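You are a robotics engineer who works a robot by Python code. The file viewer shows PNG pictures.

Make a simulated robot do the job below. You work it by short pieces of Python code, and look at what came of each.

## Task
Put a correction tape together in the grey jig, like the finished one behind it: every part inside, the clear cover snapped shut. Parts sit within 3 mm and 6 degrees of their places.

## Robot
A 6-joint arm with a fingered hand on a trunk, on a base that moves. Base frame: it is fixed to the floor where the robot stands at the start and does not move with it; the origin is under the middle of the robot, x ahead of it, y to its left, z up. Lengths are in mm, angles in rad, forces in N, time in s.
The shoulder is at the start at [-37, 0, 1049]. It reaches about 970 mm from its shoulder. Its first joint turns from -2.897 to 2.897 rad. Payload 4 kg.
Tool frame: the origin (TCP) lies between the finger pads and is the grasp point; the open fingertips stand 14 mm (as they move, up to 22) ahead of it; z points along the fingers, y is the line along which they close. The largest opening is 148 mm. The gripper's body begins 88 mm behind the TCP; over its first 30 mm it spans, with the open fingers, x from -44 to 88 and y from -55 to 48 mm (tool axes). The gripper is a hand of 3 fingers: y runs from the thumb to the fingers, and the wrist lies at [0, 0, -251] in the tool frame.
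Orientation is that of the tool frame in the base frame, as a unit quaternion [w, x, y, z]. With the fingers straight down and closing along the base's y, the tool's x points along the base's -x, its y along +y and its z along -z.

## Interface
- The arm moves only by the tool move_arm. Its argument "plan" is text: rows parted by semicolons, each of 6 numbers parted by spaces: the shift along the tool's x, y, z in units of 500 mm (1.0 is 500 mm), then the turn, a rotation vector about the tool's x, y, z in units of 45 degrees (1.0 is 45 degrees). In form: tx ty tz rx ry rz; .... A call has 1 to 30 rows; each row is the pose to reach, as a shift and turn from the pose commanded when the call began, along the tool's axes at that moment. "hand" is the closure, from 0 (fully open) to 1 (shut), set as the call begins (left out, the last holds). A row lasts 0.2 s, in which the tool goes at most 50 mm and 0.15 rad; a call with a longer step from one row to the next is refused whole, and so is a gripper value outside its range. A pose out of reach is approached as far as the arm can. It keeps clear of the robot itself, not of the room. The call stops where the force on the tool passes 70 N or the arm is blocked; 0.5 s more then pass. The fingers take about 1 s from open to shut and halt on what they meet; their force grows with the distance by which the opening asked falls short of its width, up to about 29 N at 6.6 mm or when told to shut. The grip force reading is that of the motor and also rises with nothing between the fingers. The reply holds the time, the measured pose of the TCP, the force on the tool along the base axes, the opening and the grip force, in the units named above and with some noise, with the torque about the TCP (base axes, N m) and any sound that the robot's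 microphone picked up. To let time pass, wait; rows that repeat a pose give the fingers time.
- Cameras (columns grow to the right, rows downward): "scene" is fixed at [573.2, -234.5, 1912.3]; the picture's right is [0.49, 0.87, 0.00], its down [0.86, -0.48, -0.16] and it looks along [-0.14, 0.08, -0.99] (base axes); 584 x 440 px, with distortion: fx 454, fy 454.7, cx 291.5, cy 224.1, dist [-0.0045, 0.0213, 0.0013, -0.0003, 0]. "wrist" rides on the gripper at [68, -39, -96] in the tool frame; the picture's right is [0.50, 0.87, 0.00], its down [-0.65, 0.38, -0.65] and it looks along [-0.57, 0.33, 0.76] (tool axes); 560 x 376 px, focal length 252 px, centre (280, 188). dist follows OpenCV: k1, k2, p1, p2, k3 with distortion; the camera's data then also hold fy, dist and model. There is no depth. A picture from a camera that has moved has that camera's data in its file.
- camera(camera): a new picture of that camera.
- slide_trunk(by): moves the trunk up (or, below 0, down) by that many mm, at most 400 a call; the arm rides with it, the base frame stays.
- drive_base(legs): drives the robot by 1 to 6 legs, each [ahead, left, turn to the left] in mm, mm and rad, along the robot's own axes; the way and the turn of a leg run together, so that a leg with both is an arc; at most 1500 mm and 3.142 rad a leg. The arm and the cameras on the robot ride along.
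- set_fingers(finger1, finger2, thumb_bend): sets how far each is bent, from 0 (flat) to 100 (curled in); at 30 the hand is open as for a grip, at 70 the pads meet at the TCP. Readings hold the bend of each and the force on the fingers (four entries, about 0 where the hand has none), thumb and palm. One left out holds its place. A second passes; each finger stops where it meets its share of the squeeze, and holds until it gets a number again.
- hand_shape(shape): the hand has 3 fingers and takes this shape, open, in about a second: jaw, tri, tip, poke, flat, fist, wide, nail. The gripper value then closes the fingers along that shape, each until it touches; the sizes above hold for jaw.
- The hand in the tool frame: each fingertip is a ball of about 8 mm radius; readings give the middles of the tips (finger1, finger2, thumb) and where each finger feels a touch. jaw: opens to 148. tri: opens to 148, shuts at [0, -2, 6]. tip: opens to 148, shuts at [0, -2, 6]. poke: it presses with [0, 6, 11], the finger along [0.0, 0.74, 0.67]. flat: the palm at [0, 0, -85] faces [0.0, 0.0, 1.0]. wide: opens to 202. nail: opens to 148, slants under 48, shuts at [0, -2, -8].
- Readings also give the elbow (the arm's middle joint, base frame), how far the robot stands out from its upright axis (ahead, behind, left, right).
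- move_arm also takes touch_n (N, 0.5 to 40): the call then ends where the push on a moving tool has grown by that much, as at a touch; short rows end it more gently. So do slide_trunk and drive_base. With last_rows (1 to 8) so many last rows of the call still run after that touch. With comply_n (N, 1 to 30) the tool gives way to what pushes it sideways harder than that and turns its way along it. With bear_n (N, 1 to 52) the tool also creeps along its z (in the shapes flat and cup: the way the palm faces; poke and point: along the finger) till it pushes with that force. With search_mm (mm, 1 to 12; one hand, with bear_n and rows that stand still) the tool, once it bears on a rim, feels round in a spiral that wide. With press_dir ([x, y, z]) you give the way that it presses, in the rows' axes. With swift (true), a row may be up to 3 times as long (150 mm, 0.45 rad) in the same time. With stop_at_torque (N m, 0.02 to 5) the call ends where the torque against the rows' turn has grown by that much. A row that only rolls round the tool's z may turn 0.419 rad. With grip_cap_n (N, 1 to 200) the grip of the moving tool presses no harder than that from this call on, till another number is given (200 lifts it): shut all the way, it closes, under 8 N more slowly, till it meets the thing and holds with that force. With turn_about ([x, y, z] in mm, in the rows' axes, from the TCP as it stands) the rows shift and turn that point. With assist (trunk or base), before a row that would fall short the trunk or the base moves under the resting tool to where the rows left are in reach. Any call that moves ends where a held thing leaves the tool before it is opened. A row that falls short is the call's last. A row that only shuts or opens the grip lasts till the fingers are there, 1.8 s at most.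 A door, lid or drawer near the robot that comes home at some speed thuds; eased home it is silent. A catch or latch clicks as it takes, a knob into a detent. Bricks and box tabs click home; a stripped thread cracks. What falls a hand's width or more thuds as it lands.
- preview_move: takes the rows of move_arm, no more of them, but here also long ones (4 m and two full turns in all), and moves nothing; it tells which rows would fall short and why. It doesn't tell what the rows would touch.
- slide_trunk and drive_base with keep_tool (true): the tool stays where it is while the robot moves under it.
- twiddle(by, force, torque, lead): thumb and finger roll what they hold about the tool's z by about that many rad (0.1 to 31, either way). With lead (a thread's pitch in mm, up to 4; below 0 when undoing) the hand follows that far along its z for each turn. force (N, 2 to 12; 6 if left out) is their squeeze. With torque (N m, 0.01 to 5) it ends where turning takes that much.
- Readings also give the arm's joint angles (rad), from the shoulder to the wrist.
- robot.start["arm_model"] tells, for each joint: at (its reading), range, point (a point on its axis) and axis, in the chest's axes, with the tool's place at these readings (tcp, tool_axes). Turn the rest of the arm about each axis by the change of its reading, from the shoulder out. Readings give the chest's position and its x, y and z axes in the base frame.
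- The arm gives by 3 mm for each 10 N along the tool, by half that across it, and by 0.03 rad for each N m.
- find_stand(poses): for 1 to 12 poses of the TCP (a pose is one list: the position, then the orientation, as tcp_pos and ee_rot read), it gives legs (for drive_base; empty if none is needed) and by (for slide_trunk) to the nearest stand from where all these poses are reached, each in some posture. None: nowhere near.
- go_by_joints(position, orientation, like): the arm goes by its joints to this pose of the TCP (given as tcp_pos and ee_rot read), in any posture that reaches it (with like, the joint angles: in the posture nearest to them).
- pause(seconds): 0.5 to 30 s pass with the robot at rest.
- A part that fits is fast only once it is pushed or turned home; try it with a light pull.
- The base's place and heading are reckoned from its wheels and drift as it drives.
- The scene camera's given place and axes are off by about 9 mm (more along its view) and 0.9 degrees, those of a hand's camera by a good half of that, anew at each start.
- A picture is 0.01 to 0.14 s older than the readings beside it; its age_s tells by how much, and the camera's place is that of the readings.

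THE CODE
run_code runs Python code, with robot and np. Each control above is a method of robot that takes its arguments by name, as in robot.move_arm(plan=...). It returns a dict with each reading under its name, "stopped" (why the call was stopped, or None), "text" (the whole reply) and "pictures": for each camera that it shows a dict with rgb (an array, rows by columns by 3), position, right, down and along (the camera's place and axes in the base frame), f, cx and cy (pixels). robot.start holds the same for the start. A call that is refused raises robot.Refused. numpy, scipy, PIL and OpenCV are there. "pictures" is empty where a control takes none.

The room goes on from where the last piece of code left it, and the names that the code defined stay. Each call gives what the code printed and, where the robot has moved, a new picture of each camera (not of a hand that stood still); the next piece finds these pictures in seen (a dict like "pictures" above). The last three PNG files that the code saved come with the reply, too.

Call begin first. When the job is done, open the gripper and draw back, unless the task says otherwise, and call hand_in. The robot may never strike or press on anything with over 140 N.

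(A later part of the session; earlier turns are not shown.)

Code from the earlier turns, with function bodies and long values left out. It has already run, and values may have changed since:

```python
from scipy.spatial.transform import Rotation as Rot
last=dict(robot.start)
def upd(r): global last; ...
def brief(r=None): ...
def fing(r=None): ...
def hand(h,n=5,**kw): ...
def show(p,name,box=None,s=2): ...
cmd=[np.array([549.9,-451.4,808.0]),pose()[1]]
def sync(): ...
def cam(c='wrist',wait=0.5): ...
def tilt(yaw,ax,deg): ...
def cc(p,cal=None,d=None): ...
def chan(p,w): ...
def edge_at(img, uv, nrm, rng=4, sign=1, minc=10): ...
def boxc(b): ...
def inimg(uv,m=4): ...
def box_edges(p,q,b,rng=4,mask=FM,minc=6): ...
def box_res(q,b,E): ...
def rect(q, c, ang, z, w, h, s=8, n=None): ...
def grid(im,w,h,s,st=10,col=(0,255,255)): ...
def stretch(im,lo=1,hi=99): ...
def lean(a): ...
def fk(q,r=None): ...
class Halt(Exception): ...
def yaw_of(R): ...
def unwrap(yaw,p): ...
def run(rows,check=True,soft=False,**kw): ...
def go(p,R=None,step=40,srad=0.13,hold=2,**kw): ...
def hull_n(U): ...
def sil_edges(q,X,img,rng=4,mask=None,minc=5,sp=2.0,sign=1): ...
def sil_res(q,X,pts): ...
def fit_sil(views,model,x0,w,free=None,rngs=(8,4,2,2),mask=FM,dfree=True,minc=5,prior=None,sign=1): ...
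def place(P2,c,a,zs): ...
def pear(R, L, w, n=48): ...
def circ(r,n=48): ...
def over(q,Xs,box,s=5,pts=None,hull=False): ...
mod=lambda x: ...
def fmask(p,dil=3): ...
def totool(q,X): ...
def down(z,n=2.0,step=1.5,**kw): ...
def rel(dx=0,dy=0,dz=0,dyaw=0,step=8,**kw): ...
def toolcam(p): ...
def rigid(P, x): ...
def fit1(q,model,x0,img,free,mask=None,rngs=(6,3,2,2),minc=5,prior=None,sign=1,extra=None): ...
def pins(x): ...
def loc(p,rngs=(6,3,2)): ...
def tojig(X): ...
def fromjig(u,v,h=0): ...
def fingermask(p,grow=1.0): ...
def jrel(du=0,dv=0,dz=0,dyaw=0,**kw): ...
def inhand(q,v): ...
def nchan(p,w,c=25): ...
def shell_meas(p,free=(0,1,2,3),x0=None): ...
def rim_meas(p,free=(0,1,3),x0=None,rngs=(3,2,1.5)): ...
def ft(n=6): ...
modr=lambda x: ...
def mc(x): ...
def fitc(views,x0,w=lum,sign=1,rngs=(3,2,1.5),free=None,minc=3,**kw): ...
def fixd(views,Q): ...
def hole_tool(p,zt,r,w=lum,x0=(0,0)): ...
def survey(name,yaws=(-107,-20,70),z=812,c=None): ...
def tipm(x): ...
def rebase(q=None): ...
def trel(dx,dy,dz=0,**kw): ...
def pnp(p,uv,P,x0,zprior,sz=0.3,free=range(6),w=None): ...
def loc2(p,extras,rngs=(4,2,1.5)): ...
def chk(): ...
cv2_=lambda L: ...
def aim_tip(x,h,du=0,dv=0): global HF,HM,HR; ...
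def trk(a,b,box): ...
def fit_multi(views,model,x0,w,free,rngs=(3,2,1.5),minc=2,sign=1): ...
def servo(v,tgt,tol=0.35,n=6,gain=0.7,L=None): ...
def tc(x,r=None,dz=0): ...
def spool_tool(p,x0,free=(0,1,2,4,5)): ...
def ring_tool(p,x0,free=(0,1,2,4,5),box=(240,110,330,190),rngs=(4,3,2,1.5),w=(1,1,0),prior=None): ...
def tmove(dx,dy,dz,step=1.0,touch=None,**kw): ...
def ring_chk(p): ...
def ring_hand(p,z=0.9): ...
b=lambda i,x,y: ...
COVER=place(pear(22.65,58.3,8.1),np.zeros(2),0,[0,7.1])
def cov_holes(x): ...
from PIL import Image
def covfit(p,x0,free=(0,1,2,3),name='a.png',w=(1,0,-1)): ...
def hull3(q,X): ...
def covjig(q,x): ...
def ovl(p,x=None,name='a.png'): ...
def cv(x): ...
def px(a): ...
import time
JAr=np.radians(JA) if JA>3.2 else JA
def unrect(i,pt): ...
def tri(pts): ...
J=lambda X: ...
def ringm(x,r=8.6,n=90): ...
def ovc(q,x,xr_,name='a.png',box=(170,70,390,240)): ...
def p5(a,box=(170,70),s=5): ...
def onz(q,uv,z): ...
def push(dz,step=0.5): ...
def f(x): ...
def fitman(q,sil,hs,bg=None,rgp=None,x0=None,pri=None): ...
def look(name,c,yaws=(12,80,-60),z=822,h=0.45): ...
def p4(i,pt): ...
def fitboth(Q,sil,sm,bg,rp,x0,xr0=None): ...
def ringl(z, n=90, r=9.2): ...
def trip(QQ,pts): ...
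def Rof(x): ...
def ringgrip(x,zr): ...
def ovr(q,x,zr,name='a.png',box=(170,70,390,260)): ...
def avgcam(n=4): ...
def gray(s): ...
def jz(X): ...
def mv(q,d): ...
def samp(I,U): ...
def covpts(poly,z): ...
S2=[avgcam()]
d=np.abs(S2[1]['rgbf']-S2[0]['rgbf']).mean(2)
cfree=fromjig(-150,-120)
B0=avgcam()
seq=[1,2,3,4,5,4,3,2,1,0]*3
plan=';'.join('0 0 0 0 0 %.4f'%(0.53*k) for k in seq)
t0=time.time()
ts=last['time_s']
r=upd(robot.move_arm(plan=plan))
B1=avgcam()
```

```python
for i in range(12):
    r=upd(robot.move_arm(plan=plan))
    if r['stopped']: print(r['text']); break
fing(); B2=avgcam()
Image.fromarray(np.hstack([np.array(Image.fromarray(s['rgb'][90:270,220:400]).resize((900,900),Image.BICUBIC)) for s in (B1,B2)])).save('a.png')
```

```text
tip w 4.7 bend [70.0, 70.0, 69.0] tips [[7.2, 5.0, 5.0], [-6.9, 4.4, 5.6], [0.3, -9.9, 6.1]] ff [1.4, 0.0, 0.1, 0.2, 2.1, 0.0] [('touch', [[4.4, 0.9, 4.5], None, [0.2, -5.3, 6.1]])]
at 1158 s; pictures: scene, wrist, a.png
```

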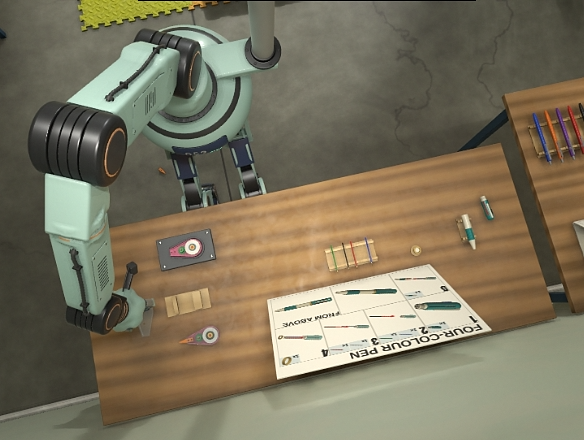

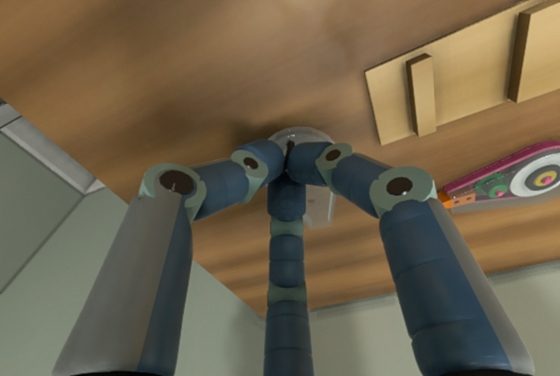

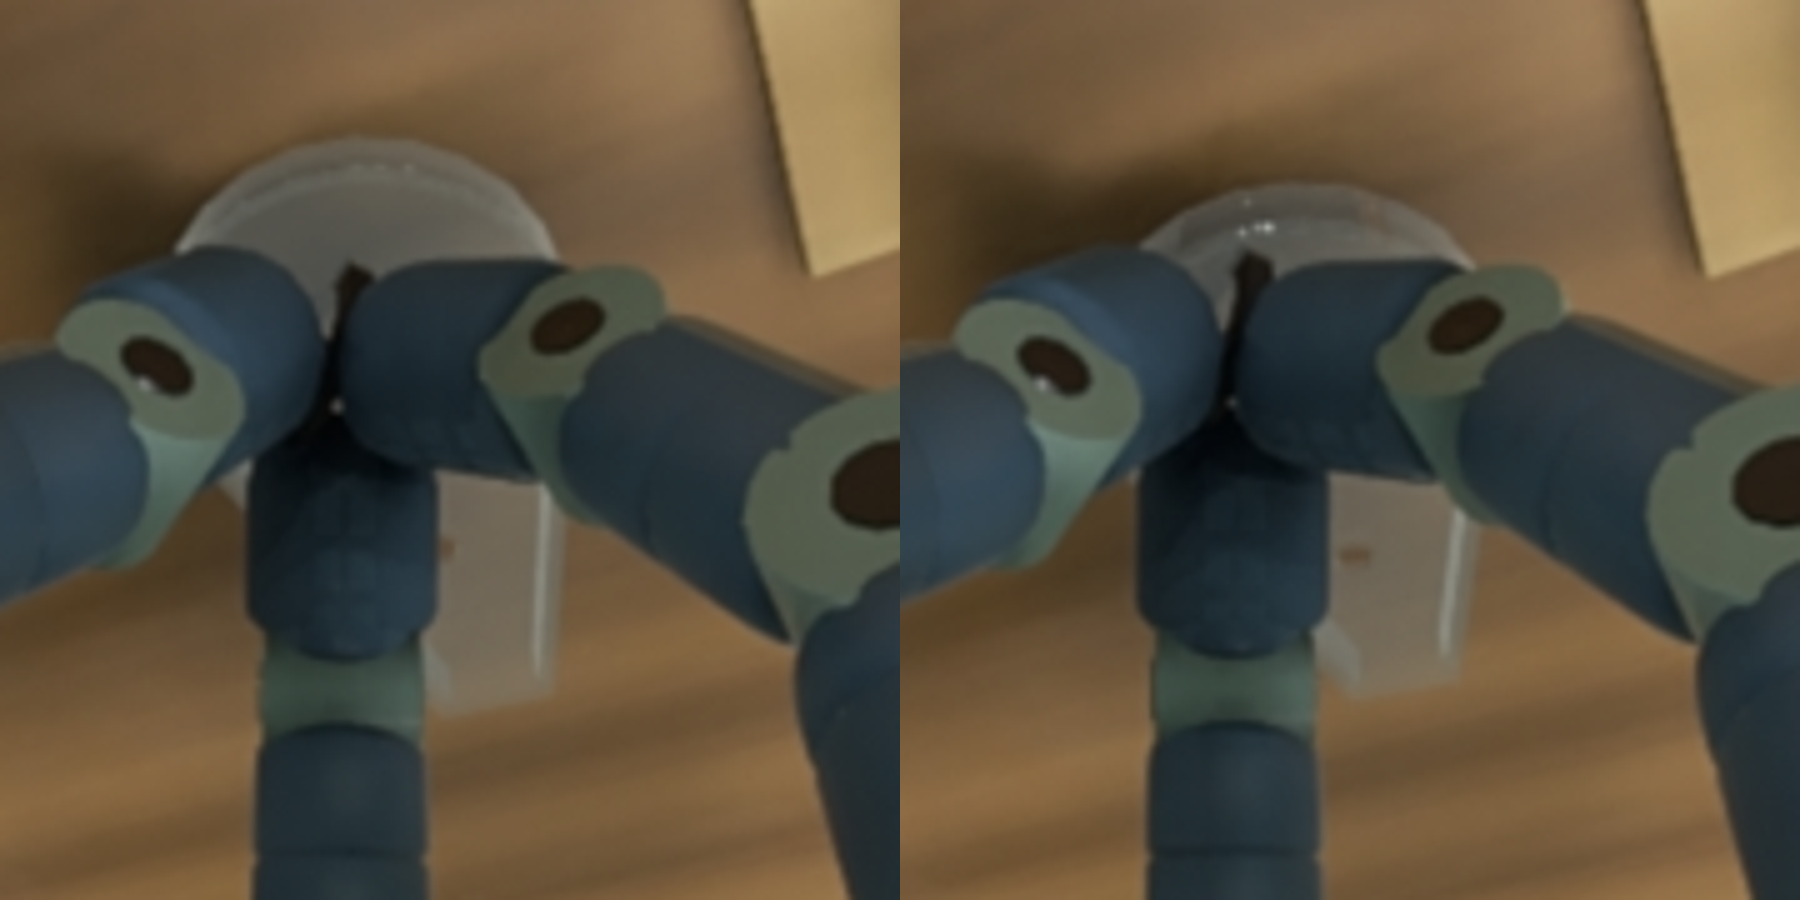

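```python
r=down(783,2.0,1.0); fing()
hand(0.85,8); rel(dz=25,step=3)
Q=look('c3',cfree,z=812)
def quad(Q,Xs=None,name='a.png'):
    ims=[over(q,Xs or [],(170,30,390,230),4) for q in Q]
    while len(ims)<4: ims.append(ims[0]*0)
    Image.fromarray(np.vstack([np.hstack(ims[:2]),np.hstack(ims[2:])])).save(name)
quad(Q)
```

```text
down: [405.5, -560.7, 783.0] [-0.4, 0.3, 1.2] None
tip w 4.7 bend [70.0, 70.0, 69.0] tips [[7.2, 5.0, 5.0], [-6.9, 4.4, 5.6], [0.3, -9.9, 6.1]] ff [1.5, 1.7, 0.1, 0.0, 1.9, 0.1] [('touch', [[3.6, 1.7, 4.9], [-4.2, 0.9, 5.3], [-0.5, -3.9, 4.4]])]
at 1179 s; pictures: scene, wrist, a.png
```

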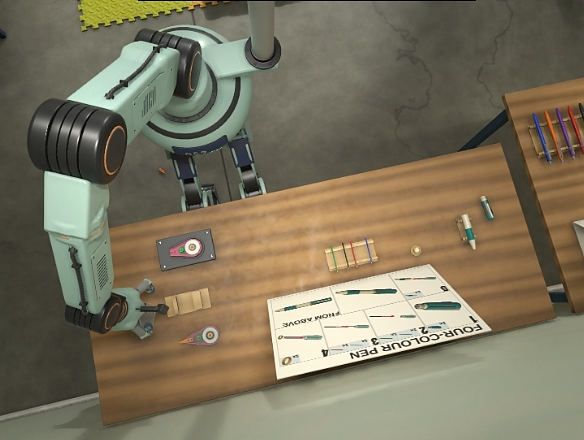

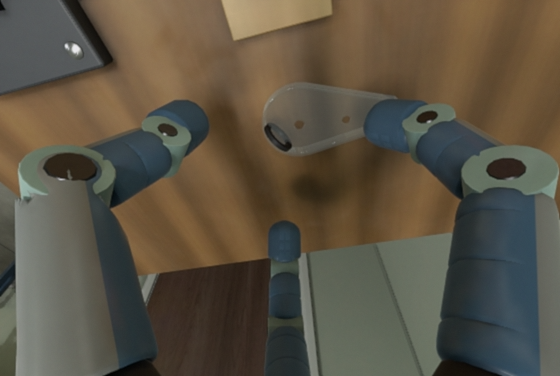

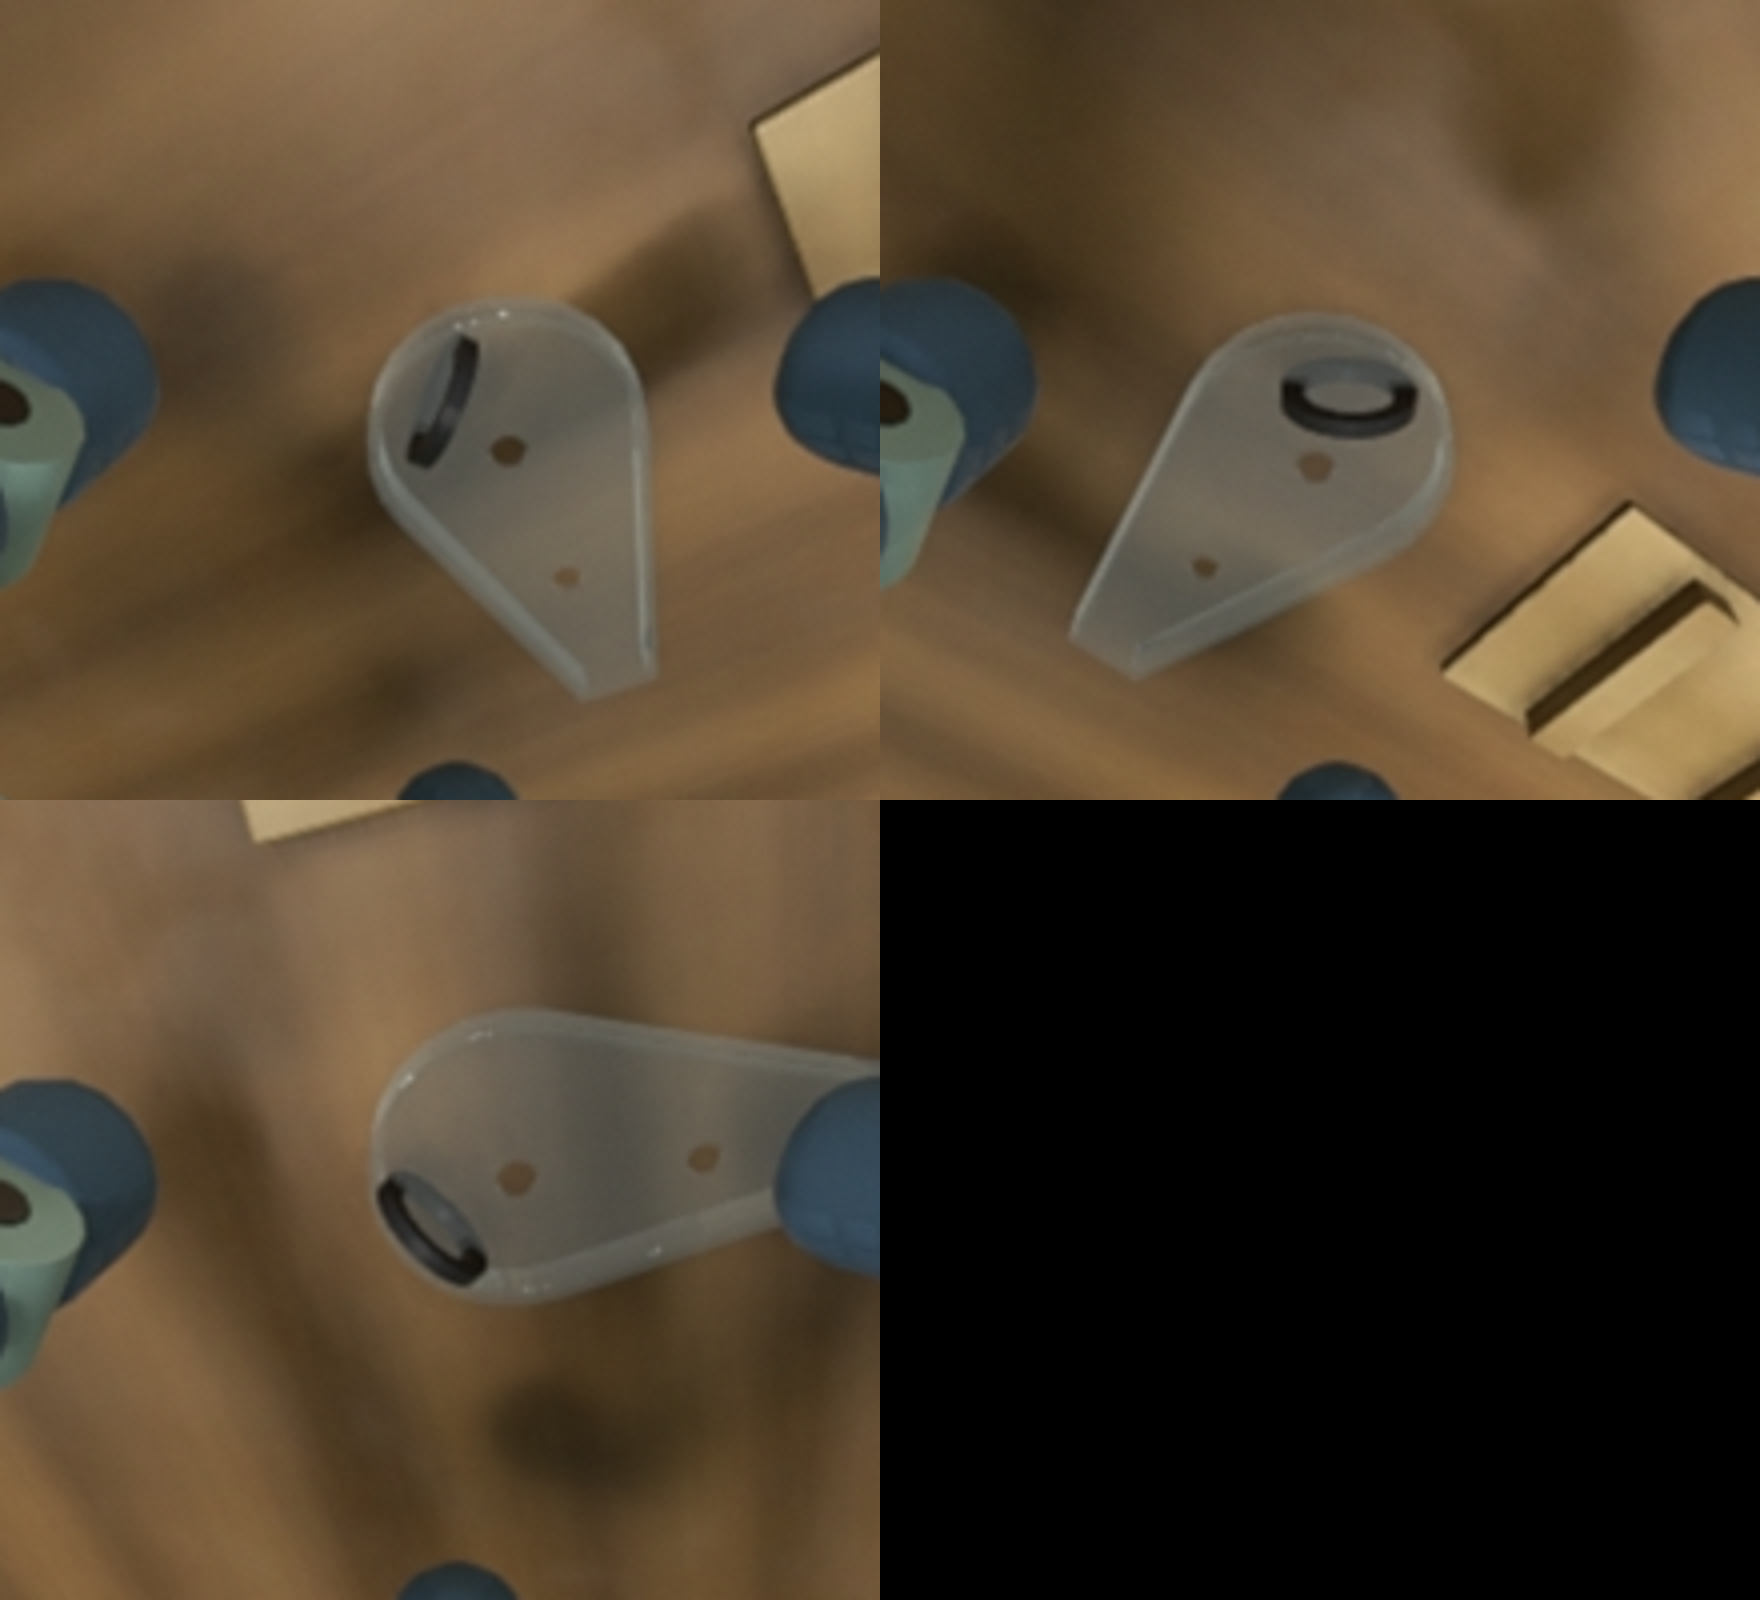

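```python
sil={0:[(500,296),(410,335),(368,440),(395,520),(490,612),(585,702),(657,677),(655,550),(645,400),(600,322)],
     1:[(1320,312),(1215,352),(1150,465),(1068,638),(1137,682),(1280,612),(1415,543),(1455,450),(1425,360)],
     2:[(520,1008),(420,1052),(370,1150),(500,1304),(620,1283),(760,1235),(700,1033),(850,1057)]}
rp={0:[(468,345),(462,380),(447,420),(428,458),(417,452)],1:[(1291,390),(1305,415),(1350,429),(1395,417),(1408,395),(1390,372),(1350,362),(1305,371)],2:[(388,1188),(392,1215),(425,1252),(462,1277),(476,1262),(450,1215),(420,1186)]}
c=fromjig(-140,-130)
xcv,zr,Q2=fitboth(Q,sil,{0:(567,577),1:(1205,567),2:(704,1159)},{0:(508,451),1:(1315,466),2:(517,1179)},rp,np.r_[c[:2],761,JAr+np.radians(82),0,0],np.r_[10,8,8.57,np.radians(42.6),0])
quad(Q2,cov_holes(xcv)+[rigid(COVER[:50],xcv),rigid(COVER[50:],xcv),rigid(ringl(zr),xcv)])
```

```text
cost 5.97 [83.66 -0.31  0.1 ] [[-146.0, -129.4, 760.5], [-149.1, -157.2, 760.6], [-152.4, -187.3, 760.6], [-143.5, -106.9, 760.5], [-168.4, -126.9, 760.7], [-123.5, -131.9, 760.4]] ring in cover [13.57  5.72  8.59] [41.71  1.42] cam d [-0.33 -0.03  0.02  0.1   0.69 -0.09  0.21 -0.61  0.07]
at 1179 s; pictures: a.png
```

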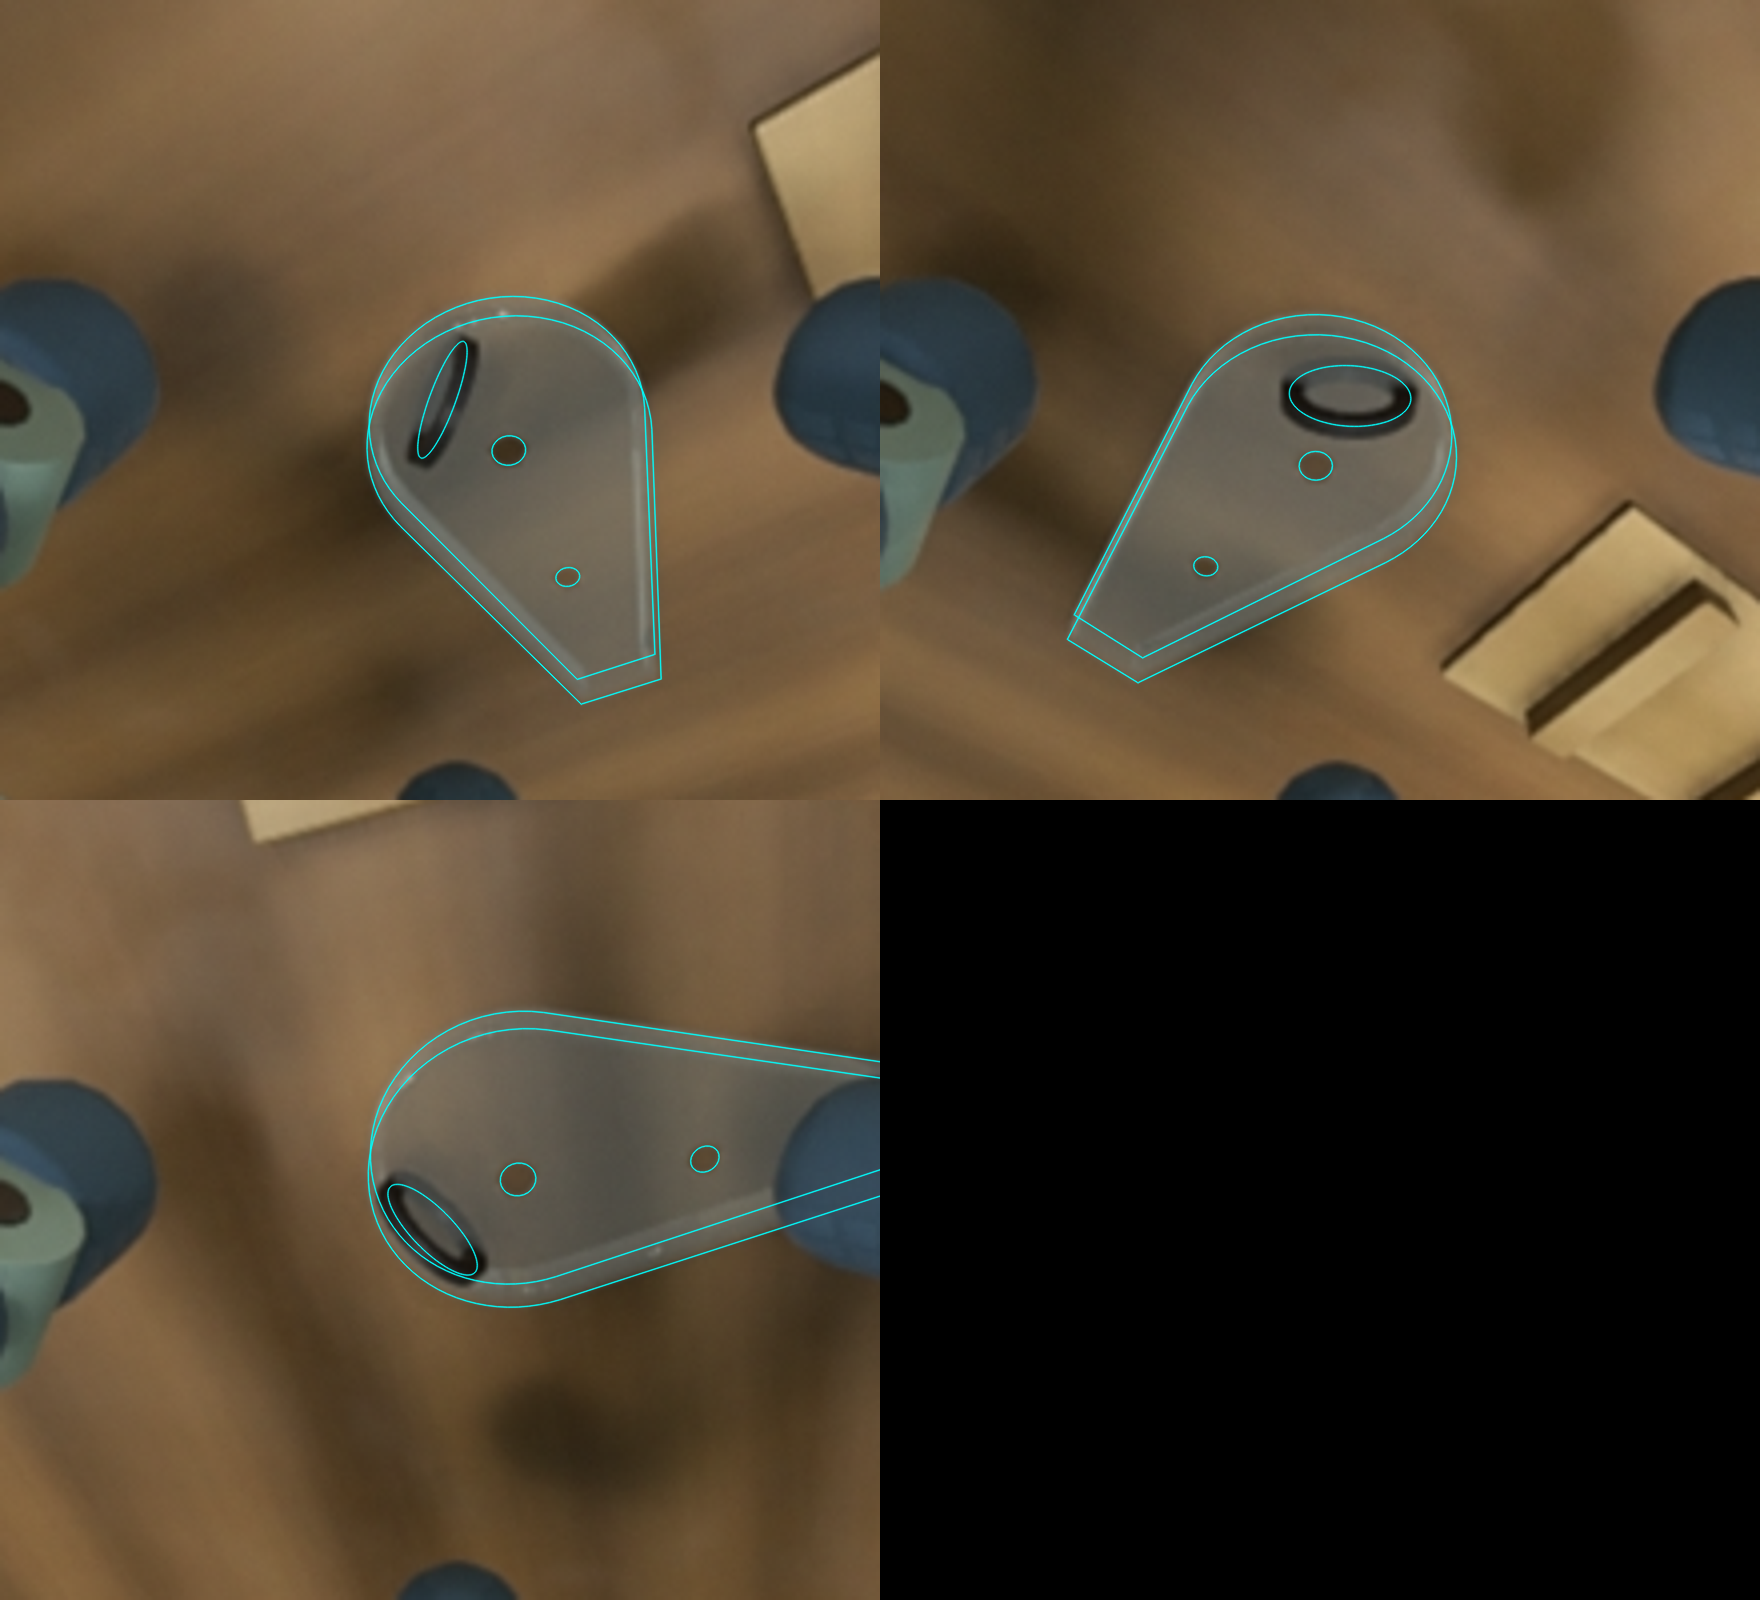

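```python
am=robot.start['arm_model']; print(am)
def fkax(r=None):
    r=r or last; C=np.array(r['chest axes']).T; c0=np.array(r['chest position']); qj=r['joint angles']
    js=am['joints'] if 'joints' in am else None
    return js
print(last['joint angles'],last['chest axes'],last['chest position'])
```

```text
{'at': [1.36816, 0.16947, 0.0, 1.6715, 0.18535, 1.26885, -2.99167], 'range': [[-2.86234, 2.86234], [-1.46608, 2.05949], [0.0, 0.0], [0.03491, 2.56563], [-2.86234, 2.86234], [-2.00713, 2.00713], [-3.00197, 3.00197]], 'point': [[30.0, 0.0, -167.5], [30.0, 0.0, 0.0], [33.8, -18.6, 110.7], [50.3, -98.6, 362.6], [73.8, -212.9, 369.8], [119.3, -434.8, 307.1], [131.9, -434.8, 238.2]], 'axis': [[0.0, 0.0, -1.0], [0.9795, 0.2013, 0.0], [0.0, 0.0, 0.0], [0.9795, 0.2013, 0.0], [0.194, -0.944, -0.2668], [0.9727, 0.1497, 0.1776], [0.1796, 0.0, -0.9837]], 'slides': [False, False, False, False, False, False, False], 'tcp': [164.4, -434.8, 60.5], 'tool_axes': [[-0.9837, -0.0003, -0.1796], [-0.0003, 1.0, -0.0001], [0.1796, 0.0, -0.9837]]}
[0.452, 0.52, 0.0, 1.808, 0.124, 0.651, 0.213] [[0.9419, -0.2846, -0.1786], [0.2892, 0.9573, 0.0], [0.171, -0.0517, 0.9839]] [4.0, -212.3, 1054.0]
at 1179 s; pictures: none, as the robot has not moved
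```

```python
def FK(qj,r=None):
    r=r or last; C=np.array(r['chest axes']).T; c0=np.array(r['chest position'])
    Rm=np.eye(3); t=np.zeros(3); ax=[]; pts=[]
    for i in range(7):
        a=np.array(am['axis'][i]); pt=np.array(am['point'][i]); ax.append(C@Rm@a); pts.append(C@(Rm@pt+t)+c0)
        Ri=Rot.from_rotvec(a*(qj[i]-am['at'][i])).as_matrix(); t=t+Rm@(pt-Ri@pt); Rm=Rm@Ri
    return C@(Rm@np.array(am['tcp'])+t)+c0, C@Rm@np.array(am['tool_axes']).T, np.array(ax), np.array(pts)
P_,R_,AX,PT=FK(last['joint angles']); print(P_,last['tcp_pos'],AX[1],PT[1])
def planar(P,yaw,q1=None):
    # tool pose at P whose z lies in the arm's plane, yaw about as given; returns R, plane normal
    qj=list(last['joint angles'])
    for it in range(5):
        _,_,AX,PT=FK(qj); n=AX[1]/np.linalg.norm(AX[1]); e=(np.array(P)-PT[1])@n; rr=np.cross(AX[0],np.array(P)-PT[1])@n; qj[0]+=e/rr
    z=np.array([0,0,-1.]); z-=(z@n)*n; z/=np.linalg.norm(z); y=np.array([np.cos(np.radians(yaw)),np.sin(np.radians(yaw)),0]); y-=(y@z)*z; y/=np.linalg.norm(y)
    return np.c_[np.cross(y,z),y,z],n
Pr=np.r_[fromjig(-150,-105)[:2],835]
Rp,npl=planar(Pr,-84); print(Pr,npl,np.degrees(np.arctan2(npl[1],npl[0])))
go(Pr,Rp); print(last['joint angles'])
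def rockplan(ks,step,R,n):
    a=R.T@n
    return ';'.join('0 0 0 %.4f %.4f %.4f'%tuple(a*k*step/(np.pi/4)) for k in ks)
for k in (-2,-1.5,-1,1,1.5,2): print(k,robot.preview_move(plan=rockplan([k/2,k],0.44,Rp,npl))['text'][:300].replace('\n',' | '))
```

```text
[ 406.88 -561.81  812.98] [406.7, -561.5, 812.6] [ 0.67  0.74 -0.08] [  32.26 -220.84 1048.64]
[ 392.6  -558.46  835.  ] [ 0.66  0.75 -0.07] 48.72842237785808
[0.431, 0.456, 0.0, 1.848, -0.002, 0.677, 0.75]
-2 every row is in reach | fingertips at the last pose, as now bent (base frame): [[429.0, -567.0, 867.0], [358.0, -592.0, 828.0], [398.0, -523.0, 803.0]]
-1.5 every row is in reach | fingertips at the last pose, as now bent (base frame): [[433.0, -571.0, 858.0], [356.0, -590.0, 828.0], [394.0, -518.0, 807.0]]
-1 every row is in reach | fingertips at the last pose, as now bent (base frame): [[435.0, -575.0, 849.0], [355.0, -588.0, 830.0], [390.0, -514.0, 813.0]]
1 every row is in reach | fingertips at the last pose, as now bent (base frame): [[430.0, -573.0, 810.0], [351.0, -584.0, 839.0], [388.0, -509.0, 843.0]]
1.5 every row is in reach | fingertips at the last pose, as now bent (base frame): [[424.0, -570.0, 802.0], [352.0, -584.0, 842.0], [390.0, -511.0, 850.0]]
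2 every row is in reach | fingertips at the last pose, as now bent (base frame): [[418.0, -565.0, 796.0], [352.0, -584.0, 844.0], [394.0, -513.0, 857.0]]
at 1181 s; pictures: scene, wrist
```

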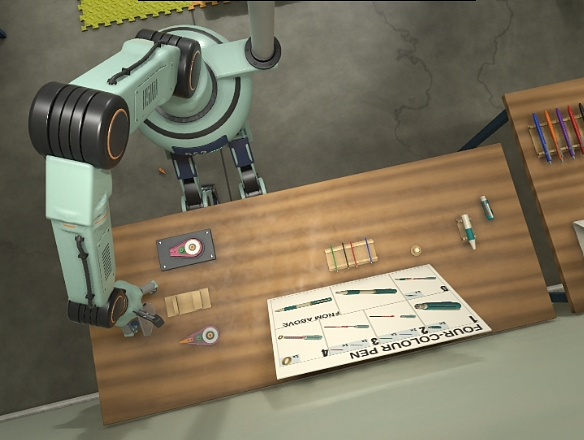

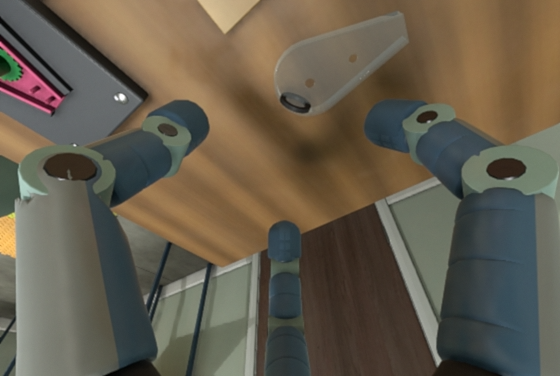

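```python
hand(0.9,6); go(Pr+[0,0,40],Rp)
# slow sweep, reading joints at the extremes
for k in (1.5,-1.5,0):
    Rk=Rot.from_rotvec(npl*k*0.44).as_matrix()@Rp; go(Pr+[0,0,40],Rk); print(k,last['joint angles'],last['tcp_pos'],last['elbow'],last['chest position'])
ks=[0.5,1.5,0.5,-0.5,-1.5,-0.5]*2+[0,0]
ts=last['time_s']; r=upd(robot.move_arm(plan=rockplan(ks,0.44,Rp,npl),swift=True)); print(r['time_s']-ts, r['text'])
```

```text
1.5 [0.435, 0.82, 0.0, 1.147, -0.003, 1.67, 0.745] [391.8, -557.4, 875.9] [289.8, -432.5, 1222.3] [3.9, -212.4, 1054.0]
-1.5 [0.438, 0.225, 0.0, 2.379, -0.012, -0.288, 0.754] [391.9, -557.8, 876.4] [179.1, -318.8, 1379.5] [4.0, -212.4, 1054.0]
0 [0.438, 0.379, 0.0, 1.836, 0.0, 0.763, 0.744] [391.6, -556.8, 877.1] [217.2, -354.6, 1346.5] [3.9, -212.2, 1054.0]
4.0 time_s: 1194.1
tcp_pos: [391.3, -556.5, 876.7]
ee_rot: [0.028, 0.998, 0.052, -0.028]
ft_force: [0.8, -0.2, -0.3]
torque: [0.0, 0.02, 0.04]
gripper_width: 13.8
gripper_force: 0.0
shape: tip
bend: [66.0, 66.0, 66.0]
finger forces: [0.1, 0.0, 0.1, 0.0, 0.0, 0.0]
fingertips: [[13.0, 6.1, 6.0], [-13.7, 7.9, 5.6], [-0.1, -14.7, 5.3]]
joint angles: [0.436, 0.379, 0.0, 1.836, -0.005, 0.764, 0.749]
elbow: [215.1, -350.4, 1349.2]
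joints allow a turn about the tool's z of: [2.269, -3.665]
trunk travel left (down, up): [-201.0, 116.0]
robot x, y, heading: [67.0, -231.0, -0.292]
stands out: [481.0, 309.0, 356.0, 267.0]
chest position: [4.0, -212.4, 1054.0]
chest axes: [[0.9419, -0.2845, -0.1787], [0.2892, 0.9573, 0.0001], [0.171, -0.0517, 0.9839]]
stops so far: 1, the hardest at 78 N
at 1194 s; pictures: scene, wrist
```

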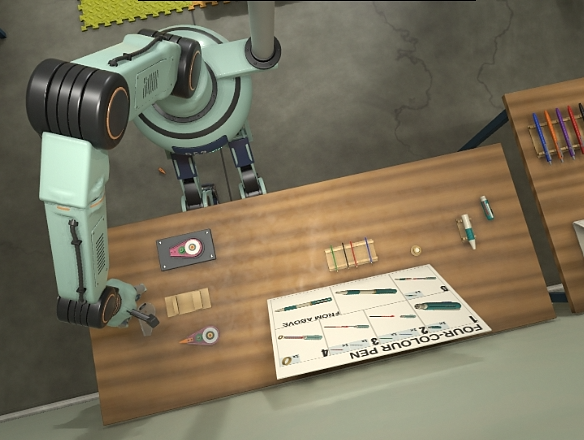

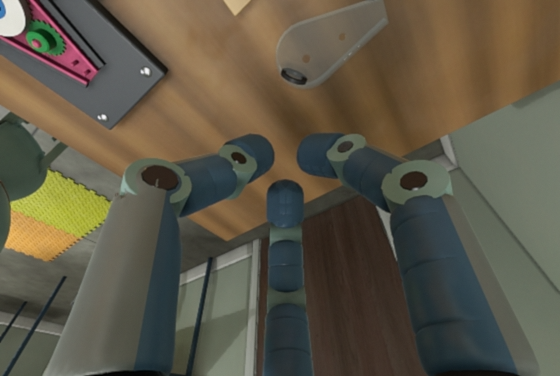

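```python
for st in (0.8,0.45):
    try:
        ks=[-1,-2,-3,-2,-1,0,1,2,1,0]
        ts=last['time_s']; r=upd(robot.move_arm(plan=';'.join('0 0 0 0 0 %.4f'%(k*st/(np.pi/4)) for k in ks),swift=True)); print(st,r['time_s']-ts,r['stopped'],r['joint angles']); break
    except robot.Refused as e: print(st,'refused',e)
# rocking about a point 120 mm up the hand
ks=[0.5,1.5,0.5,-0.5,-1.5,-0.5]*2+[0,0]
ts=last['time_s']; r=upd(robot.move_arm(plan=rockplan(ks,0.44,Rp,npl),swift=True,turn_about=[0,0,-130])); print(r['time_s']-ts,r['stopped'],r['tcp_pos'])
```

```text
0.8 refused row 1 steps farther than a row can; nothing moved
0.45 2.5 None [0.435, 0.382, 0.0, 1.833, -0.005, 0.764, 0.742]
3.5 None [393.2, -557.1, 876.4]
at 1200 s; pictures: scene, wrist
```

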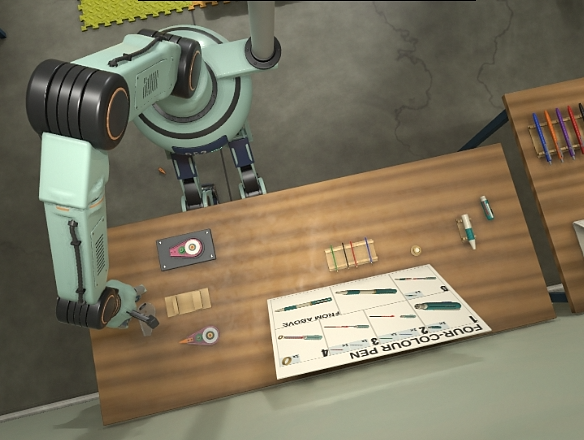

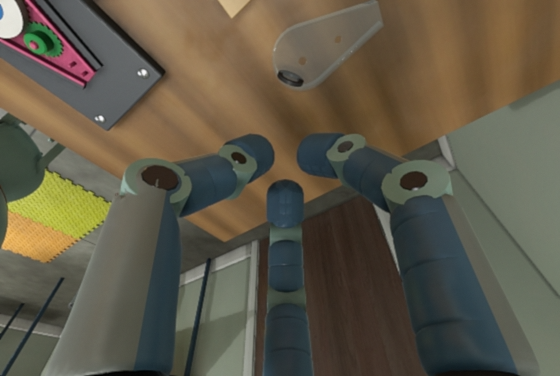

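```python
def pinchring(x,zr,flip=False,cap=2.5):
    Pg,Rg,nc=ringgrip(np.r_[x[:4],0,0],zr)
    if flip: Pg=Pg-3.6*Rg[:,1]; Rg=Rg*[-1,-1,1]
    go(Pg+[0,0,25],Rg); hand(0.85,6,grip_cap_n=cap)
    go(Pg+[0,0,5],Rg,step=4); p=cam(); q=cc(p); e=(Pg-q['T'])@Rg; print('err',e); ovr(q,x,zr,'b.png')
    tmove(e[0],e[1],0); r=tmove(0,0,e[2]+1.5,step=0.7,touch=2.5); print(r['tcp_pos'],r['ft_force']); fing()
    hand(1.0,8); p=avgcam(2); brief(); fing(); return p
p=pinchring(xcv,zr); show(p,'a.png',(170,70,390,260),5)
```

```text
err [-1.45  0.21  6.38]
stop: stopped in row 11: the force on the tool changed by as much 
[403.3, -561.3, 783.7] [0.1, -0.6, 0.8]
tip w 22.0 bend [64.0, 64.0, 64.0] tips [[17.1, 9.6, 6.5], [-16.8, 8.7, 6.1], [0.4, -18.7, 6.1]] ff [0.7, 0.0, 0.0, 0.0, 0.0, 0.1] [('touch', [[14.1, 10.6, 15.4], None, None])]
t 1213.8 pos [403.2, -561.2, 783.8] yaw 18.4 z [-0.004, -0.002, -1.0] F [0.2, 0.4, 0.7] w 4.0 gf 2.1 stop None snd []
tip w 4.0 bend [70.0, 69.0, 69.0] tips [[7.1, 4.7, 6.0], [-7.8, 5.0, 5.3], [-0.8, -9.9, 6.0]] ff [2.4, 1.4, 0.0, 0.1, 3.4, 0.0] [('touch', [[5.1, -0.4, 7.0], [-7.9, -0.7, 4.7], [0.3, -3.9, 6.1]])]
at 1214 s; pictures: scene, wrist, b.png, a.png
```

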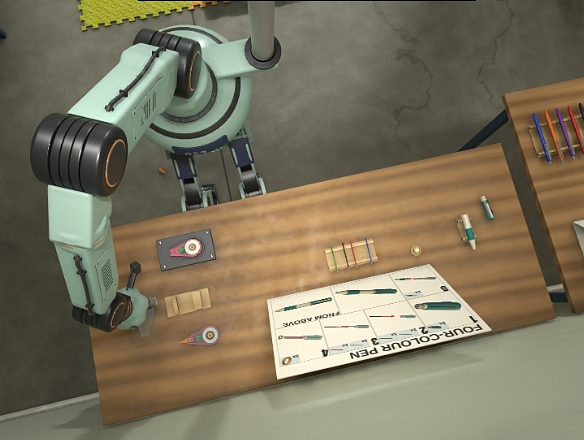

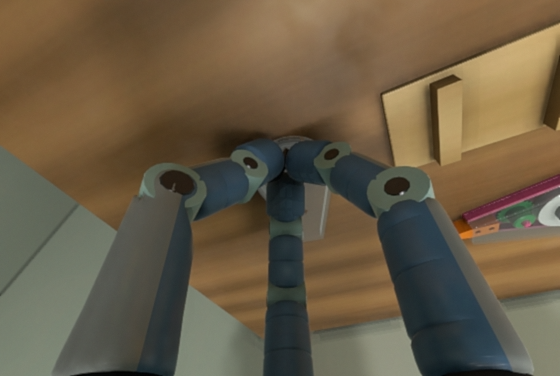

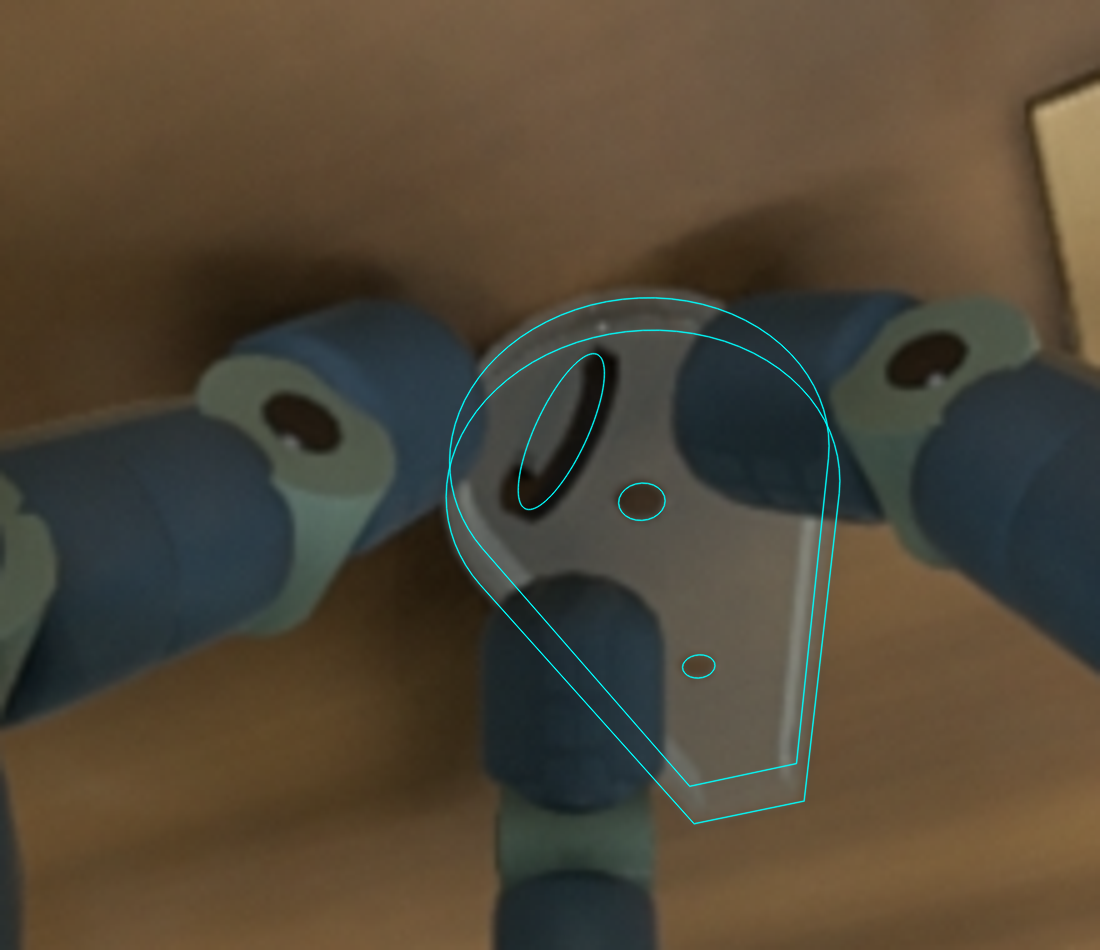

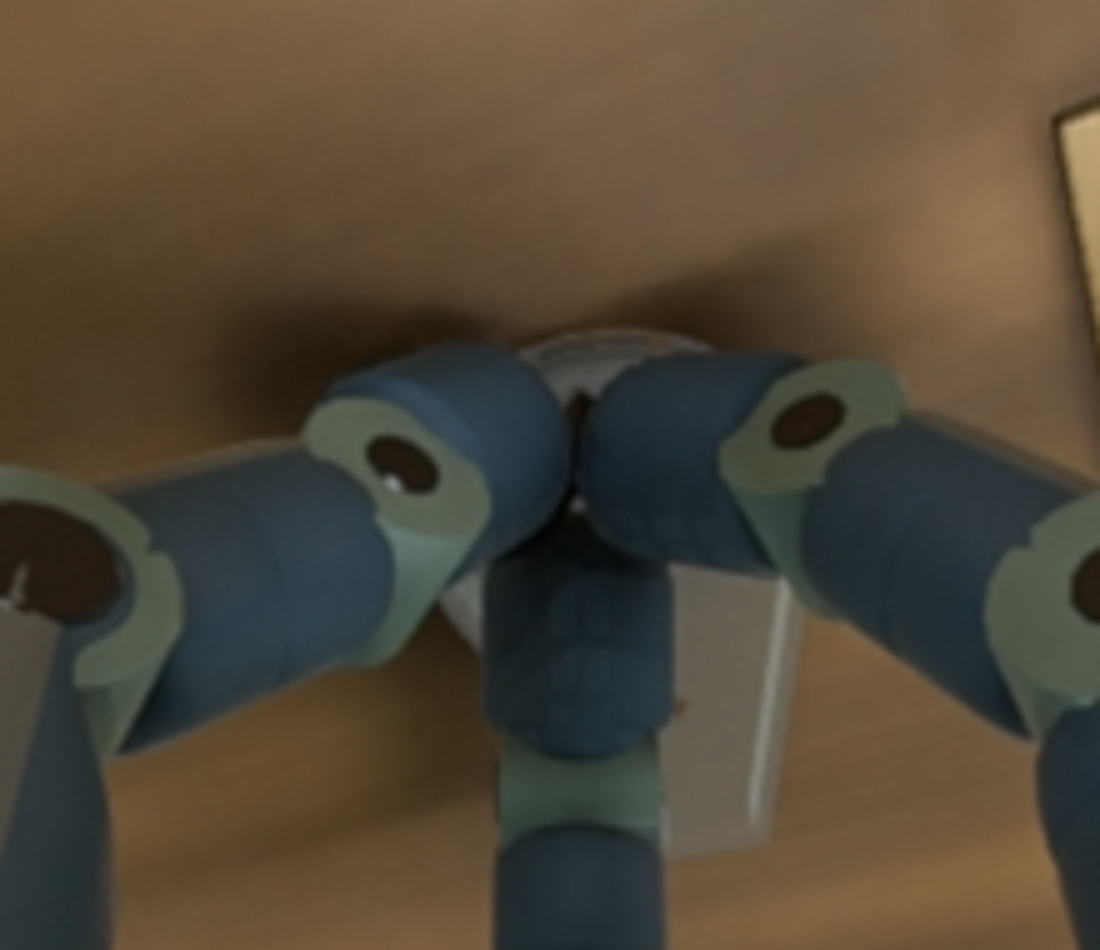

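```python
rel(dz=20,step=2.5); Pr=np.r_[fromjig(-150,-105)[:2],822]
Rp,npl=planar(Pr,-76); go(Pr,Rp,step=8,srad=0.1); fing(); C0=avgcam(2)
KS=[0.5,1.5,0.5,-0.5,-1.5,-0.5]*5; KS[-1]=-0.5
def rock(ncyc=4):
    ks=[0.5,1.5,0.5,-0.5,-1.5,-0.5]*ncyc+[0]
    r=upd(robot.move_arm(plan=rockplan(ks,0.445,cmd[1],npl),swift=True,turn_about=[0,0,-130]))
    if r['stopped']: print(r['text']); sync()
    return r
r=rock(2); fing(); C1=avgcam(2)
def pair(A,B,name='a.png',box=(200,90,380,290)): Image.fromarray(np.hstack([np.array(Image.fromarray(s['rgb'][box[1]:box[3],box[0]:box[2]]).resize(((box[2]-box[0])*5,(box[3]-box[1])*5),Image.BICUBIC)) for s in (A,B)])).save(name)
pair(C0,C1)
```

```text
tip w 2.7 bend [72.0, 69.0, 69.0] tips [[4.0, 2.4, 3.7], [-8.6, 5.0, 5.1], [0.2, -8.8, 6.5]] ff [0.3, 1.6, 0.0, 0.0, 1.5, 0.1] [('touch', [[-0.9, -1.0, 8.1], [-5.2, -1.1, 6.2], [-3.8, -2.5, 5.8]])]
time_s: 1224.2
tcp_pos: [422.7, -579.1, 828.2]
ee_rot: [0.122, 0.983, 0.127, 0.055]
ft_force: [0.3, 0.4, -0.6]
torque: [-0.02, -0.01, -0.01]
gripper_width: 0.0
gripper_force: 2.6
shape: tip
bend: [72.0, 70.0, 70.0]
finger forces: [0.0, 0.0, 0.0, 0.0, 0.0, 0.0]
fingertips: [[4.1, 2.6, 4.8], [-6.9, 4.0, 5.2], [-0.3, -7.3, 6.2]]
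joint angles: [0.421, 0.436, 0.0, 1.955, -0.037, 0.328, 0.648]
elbow: [232.6, -363.4, 1336.7]
joints allow a turn about the tool's z of: [2.269, -3.665]
trunk travel left (down, up): [-201.0, 116.0]
robot x, y, heading: [67.1, -231.1, -0.292]
stands out: [481.0, 308.0, 356.0, 275.0]
chest position: [4.2, -212.5, 1054.0]
chest axes: [[0.9418, -0.2845, -0.1788], [0.2892, 0.9573, 0.0], [0.1711, -0.0517, 0.9839]]
stops so far: 1, the hardest at 78 N
stopped in row 11: the held thing left the tool; the commanded pose is now the measured one
tip w 0.0 bend [72.0, 70.0, 70.0] tips [[4.1, 2.6, 4.8], [-6.9, 4.0, 5.2], [-0.3, -7.3, 6.2]] ff [0.0, 0.0, 0.0, 0.0, 0.0, 0.0] []
at 1225 s; pictures: scene, wrist, a.png
```

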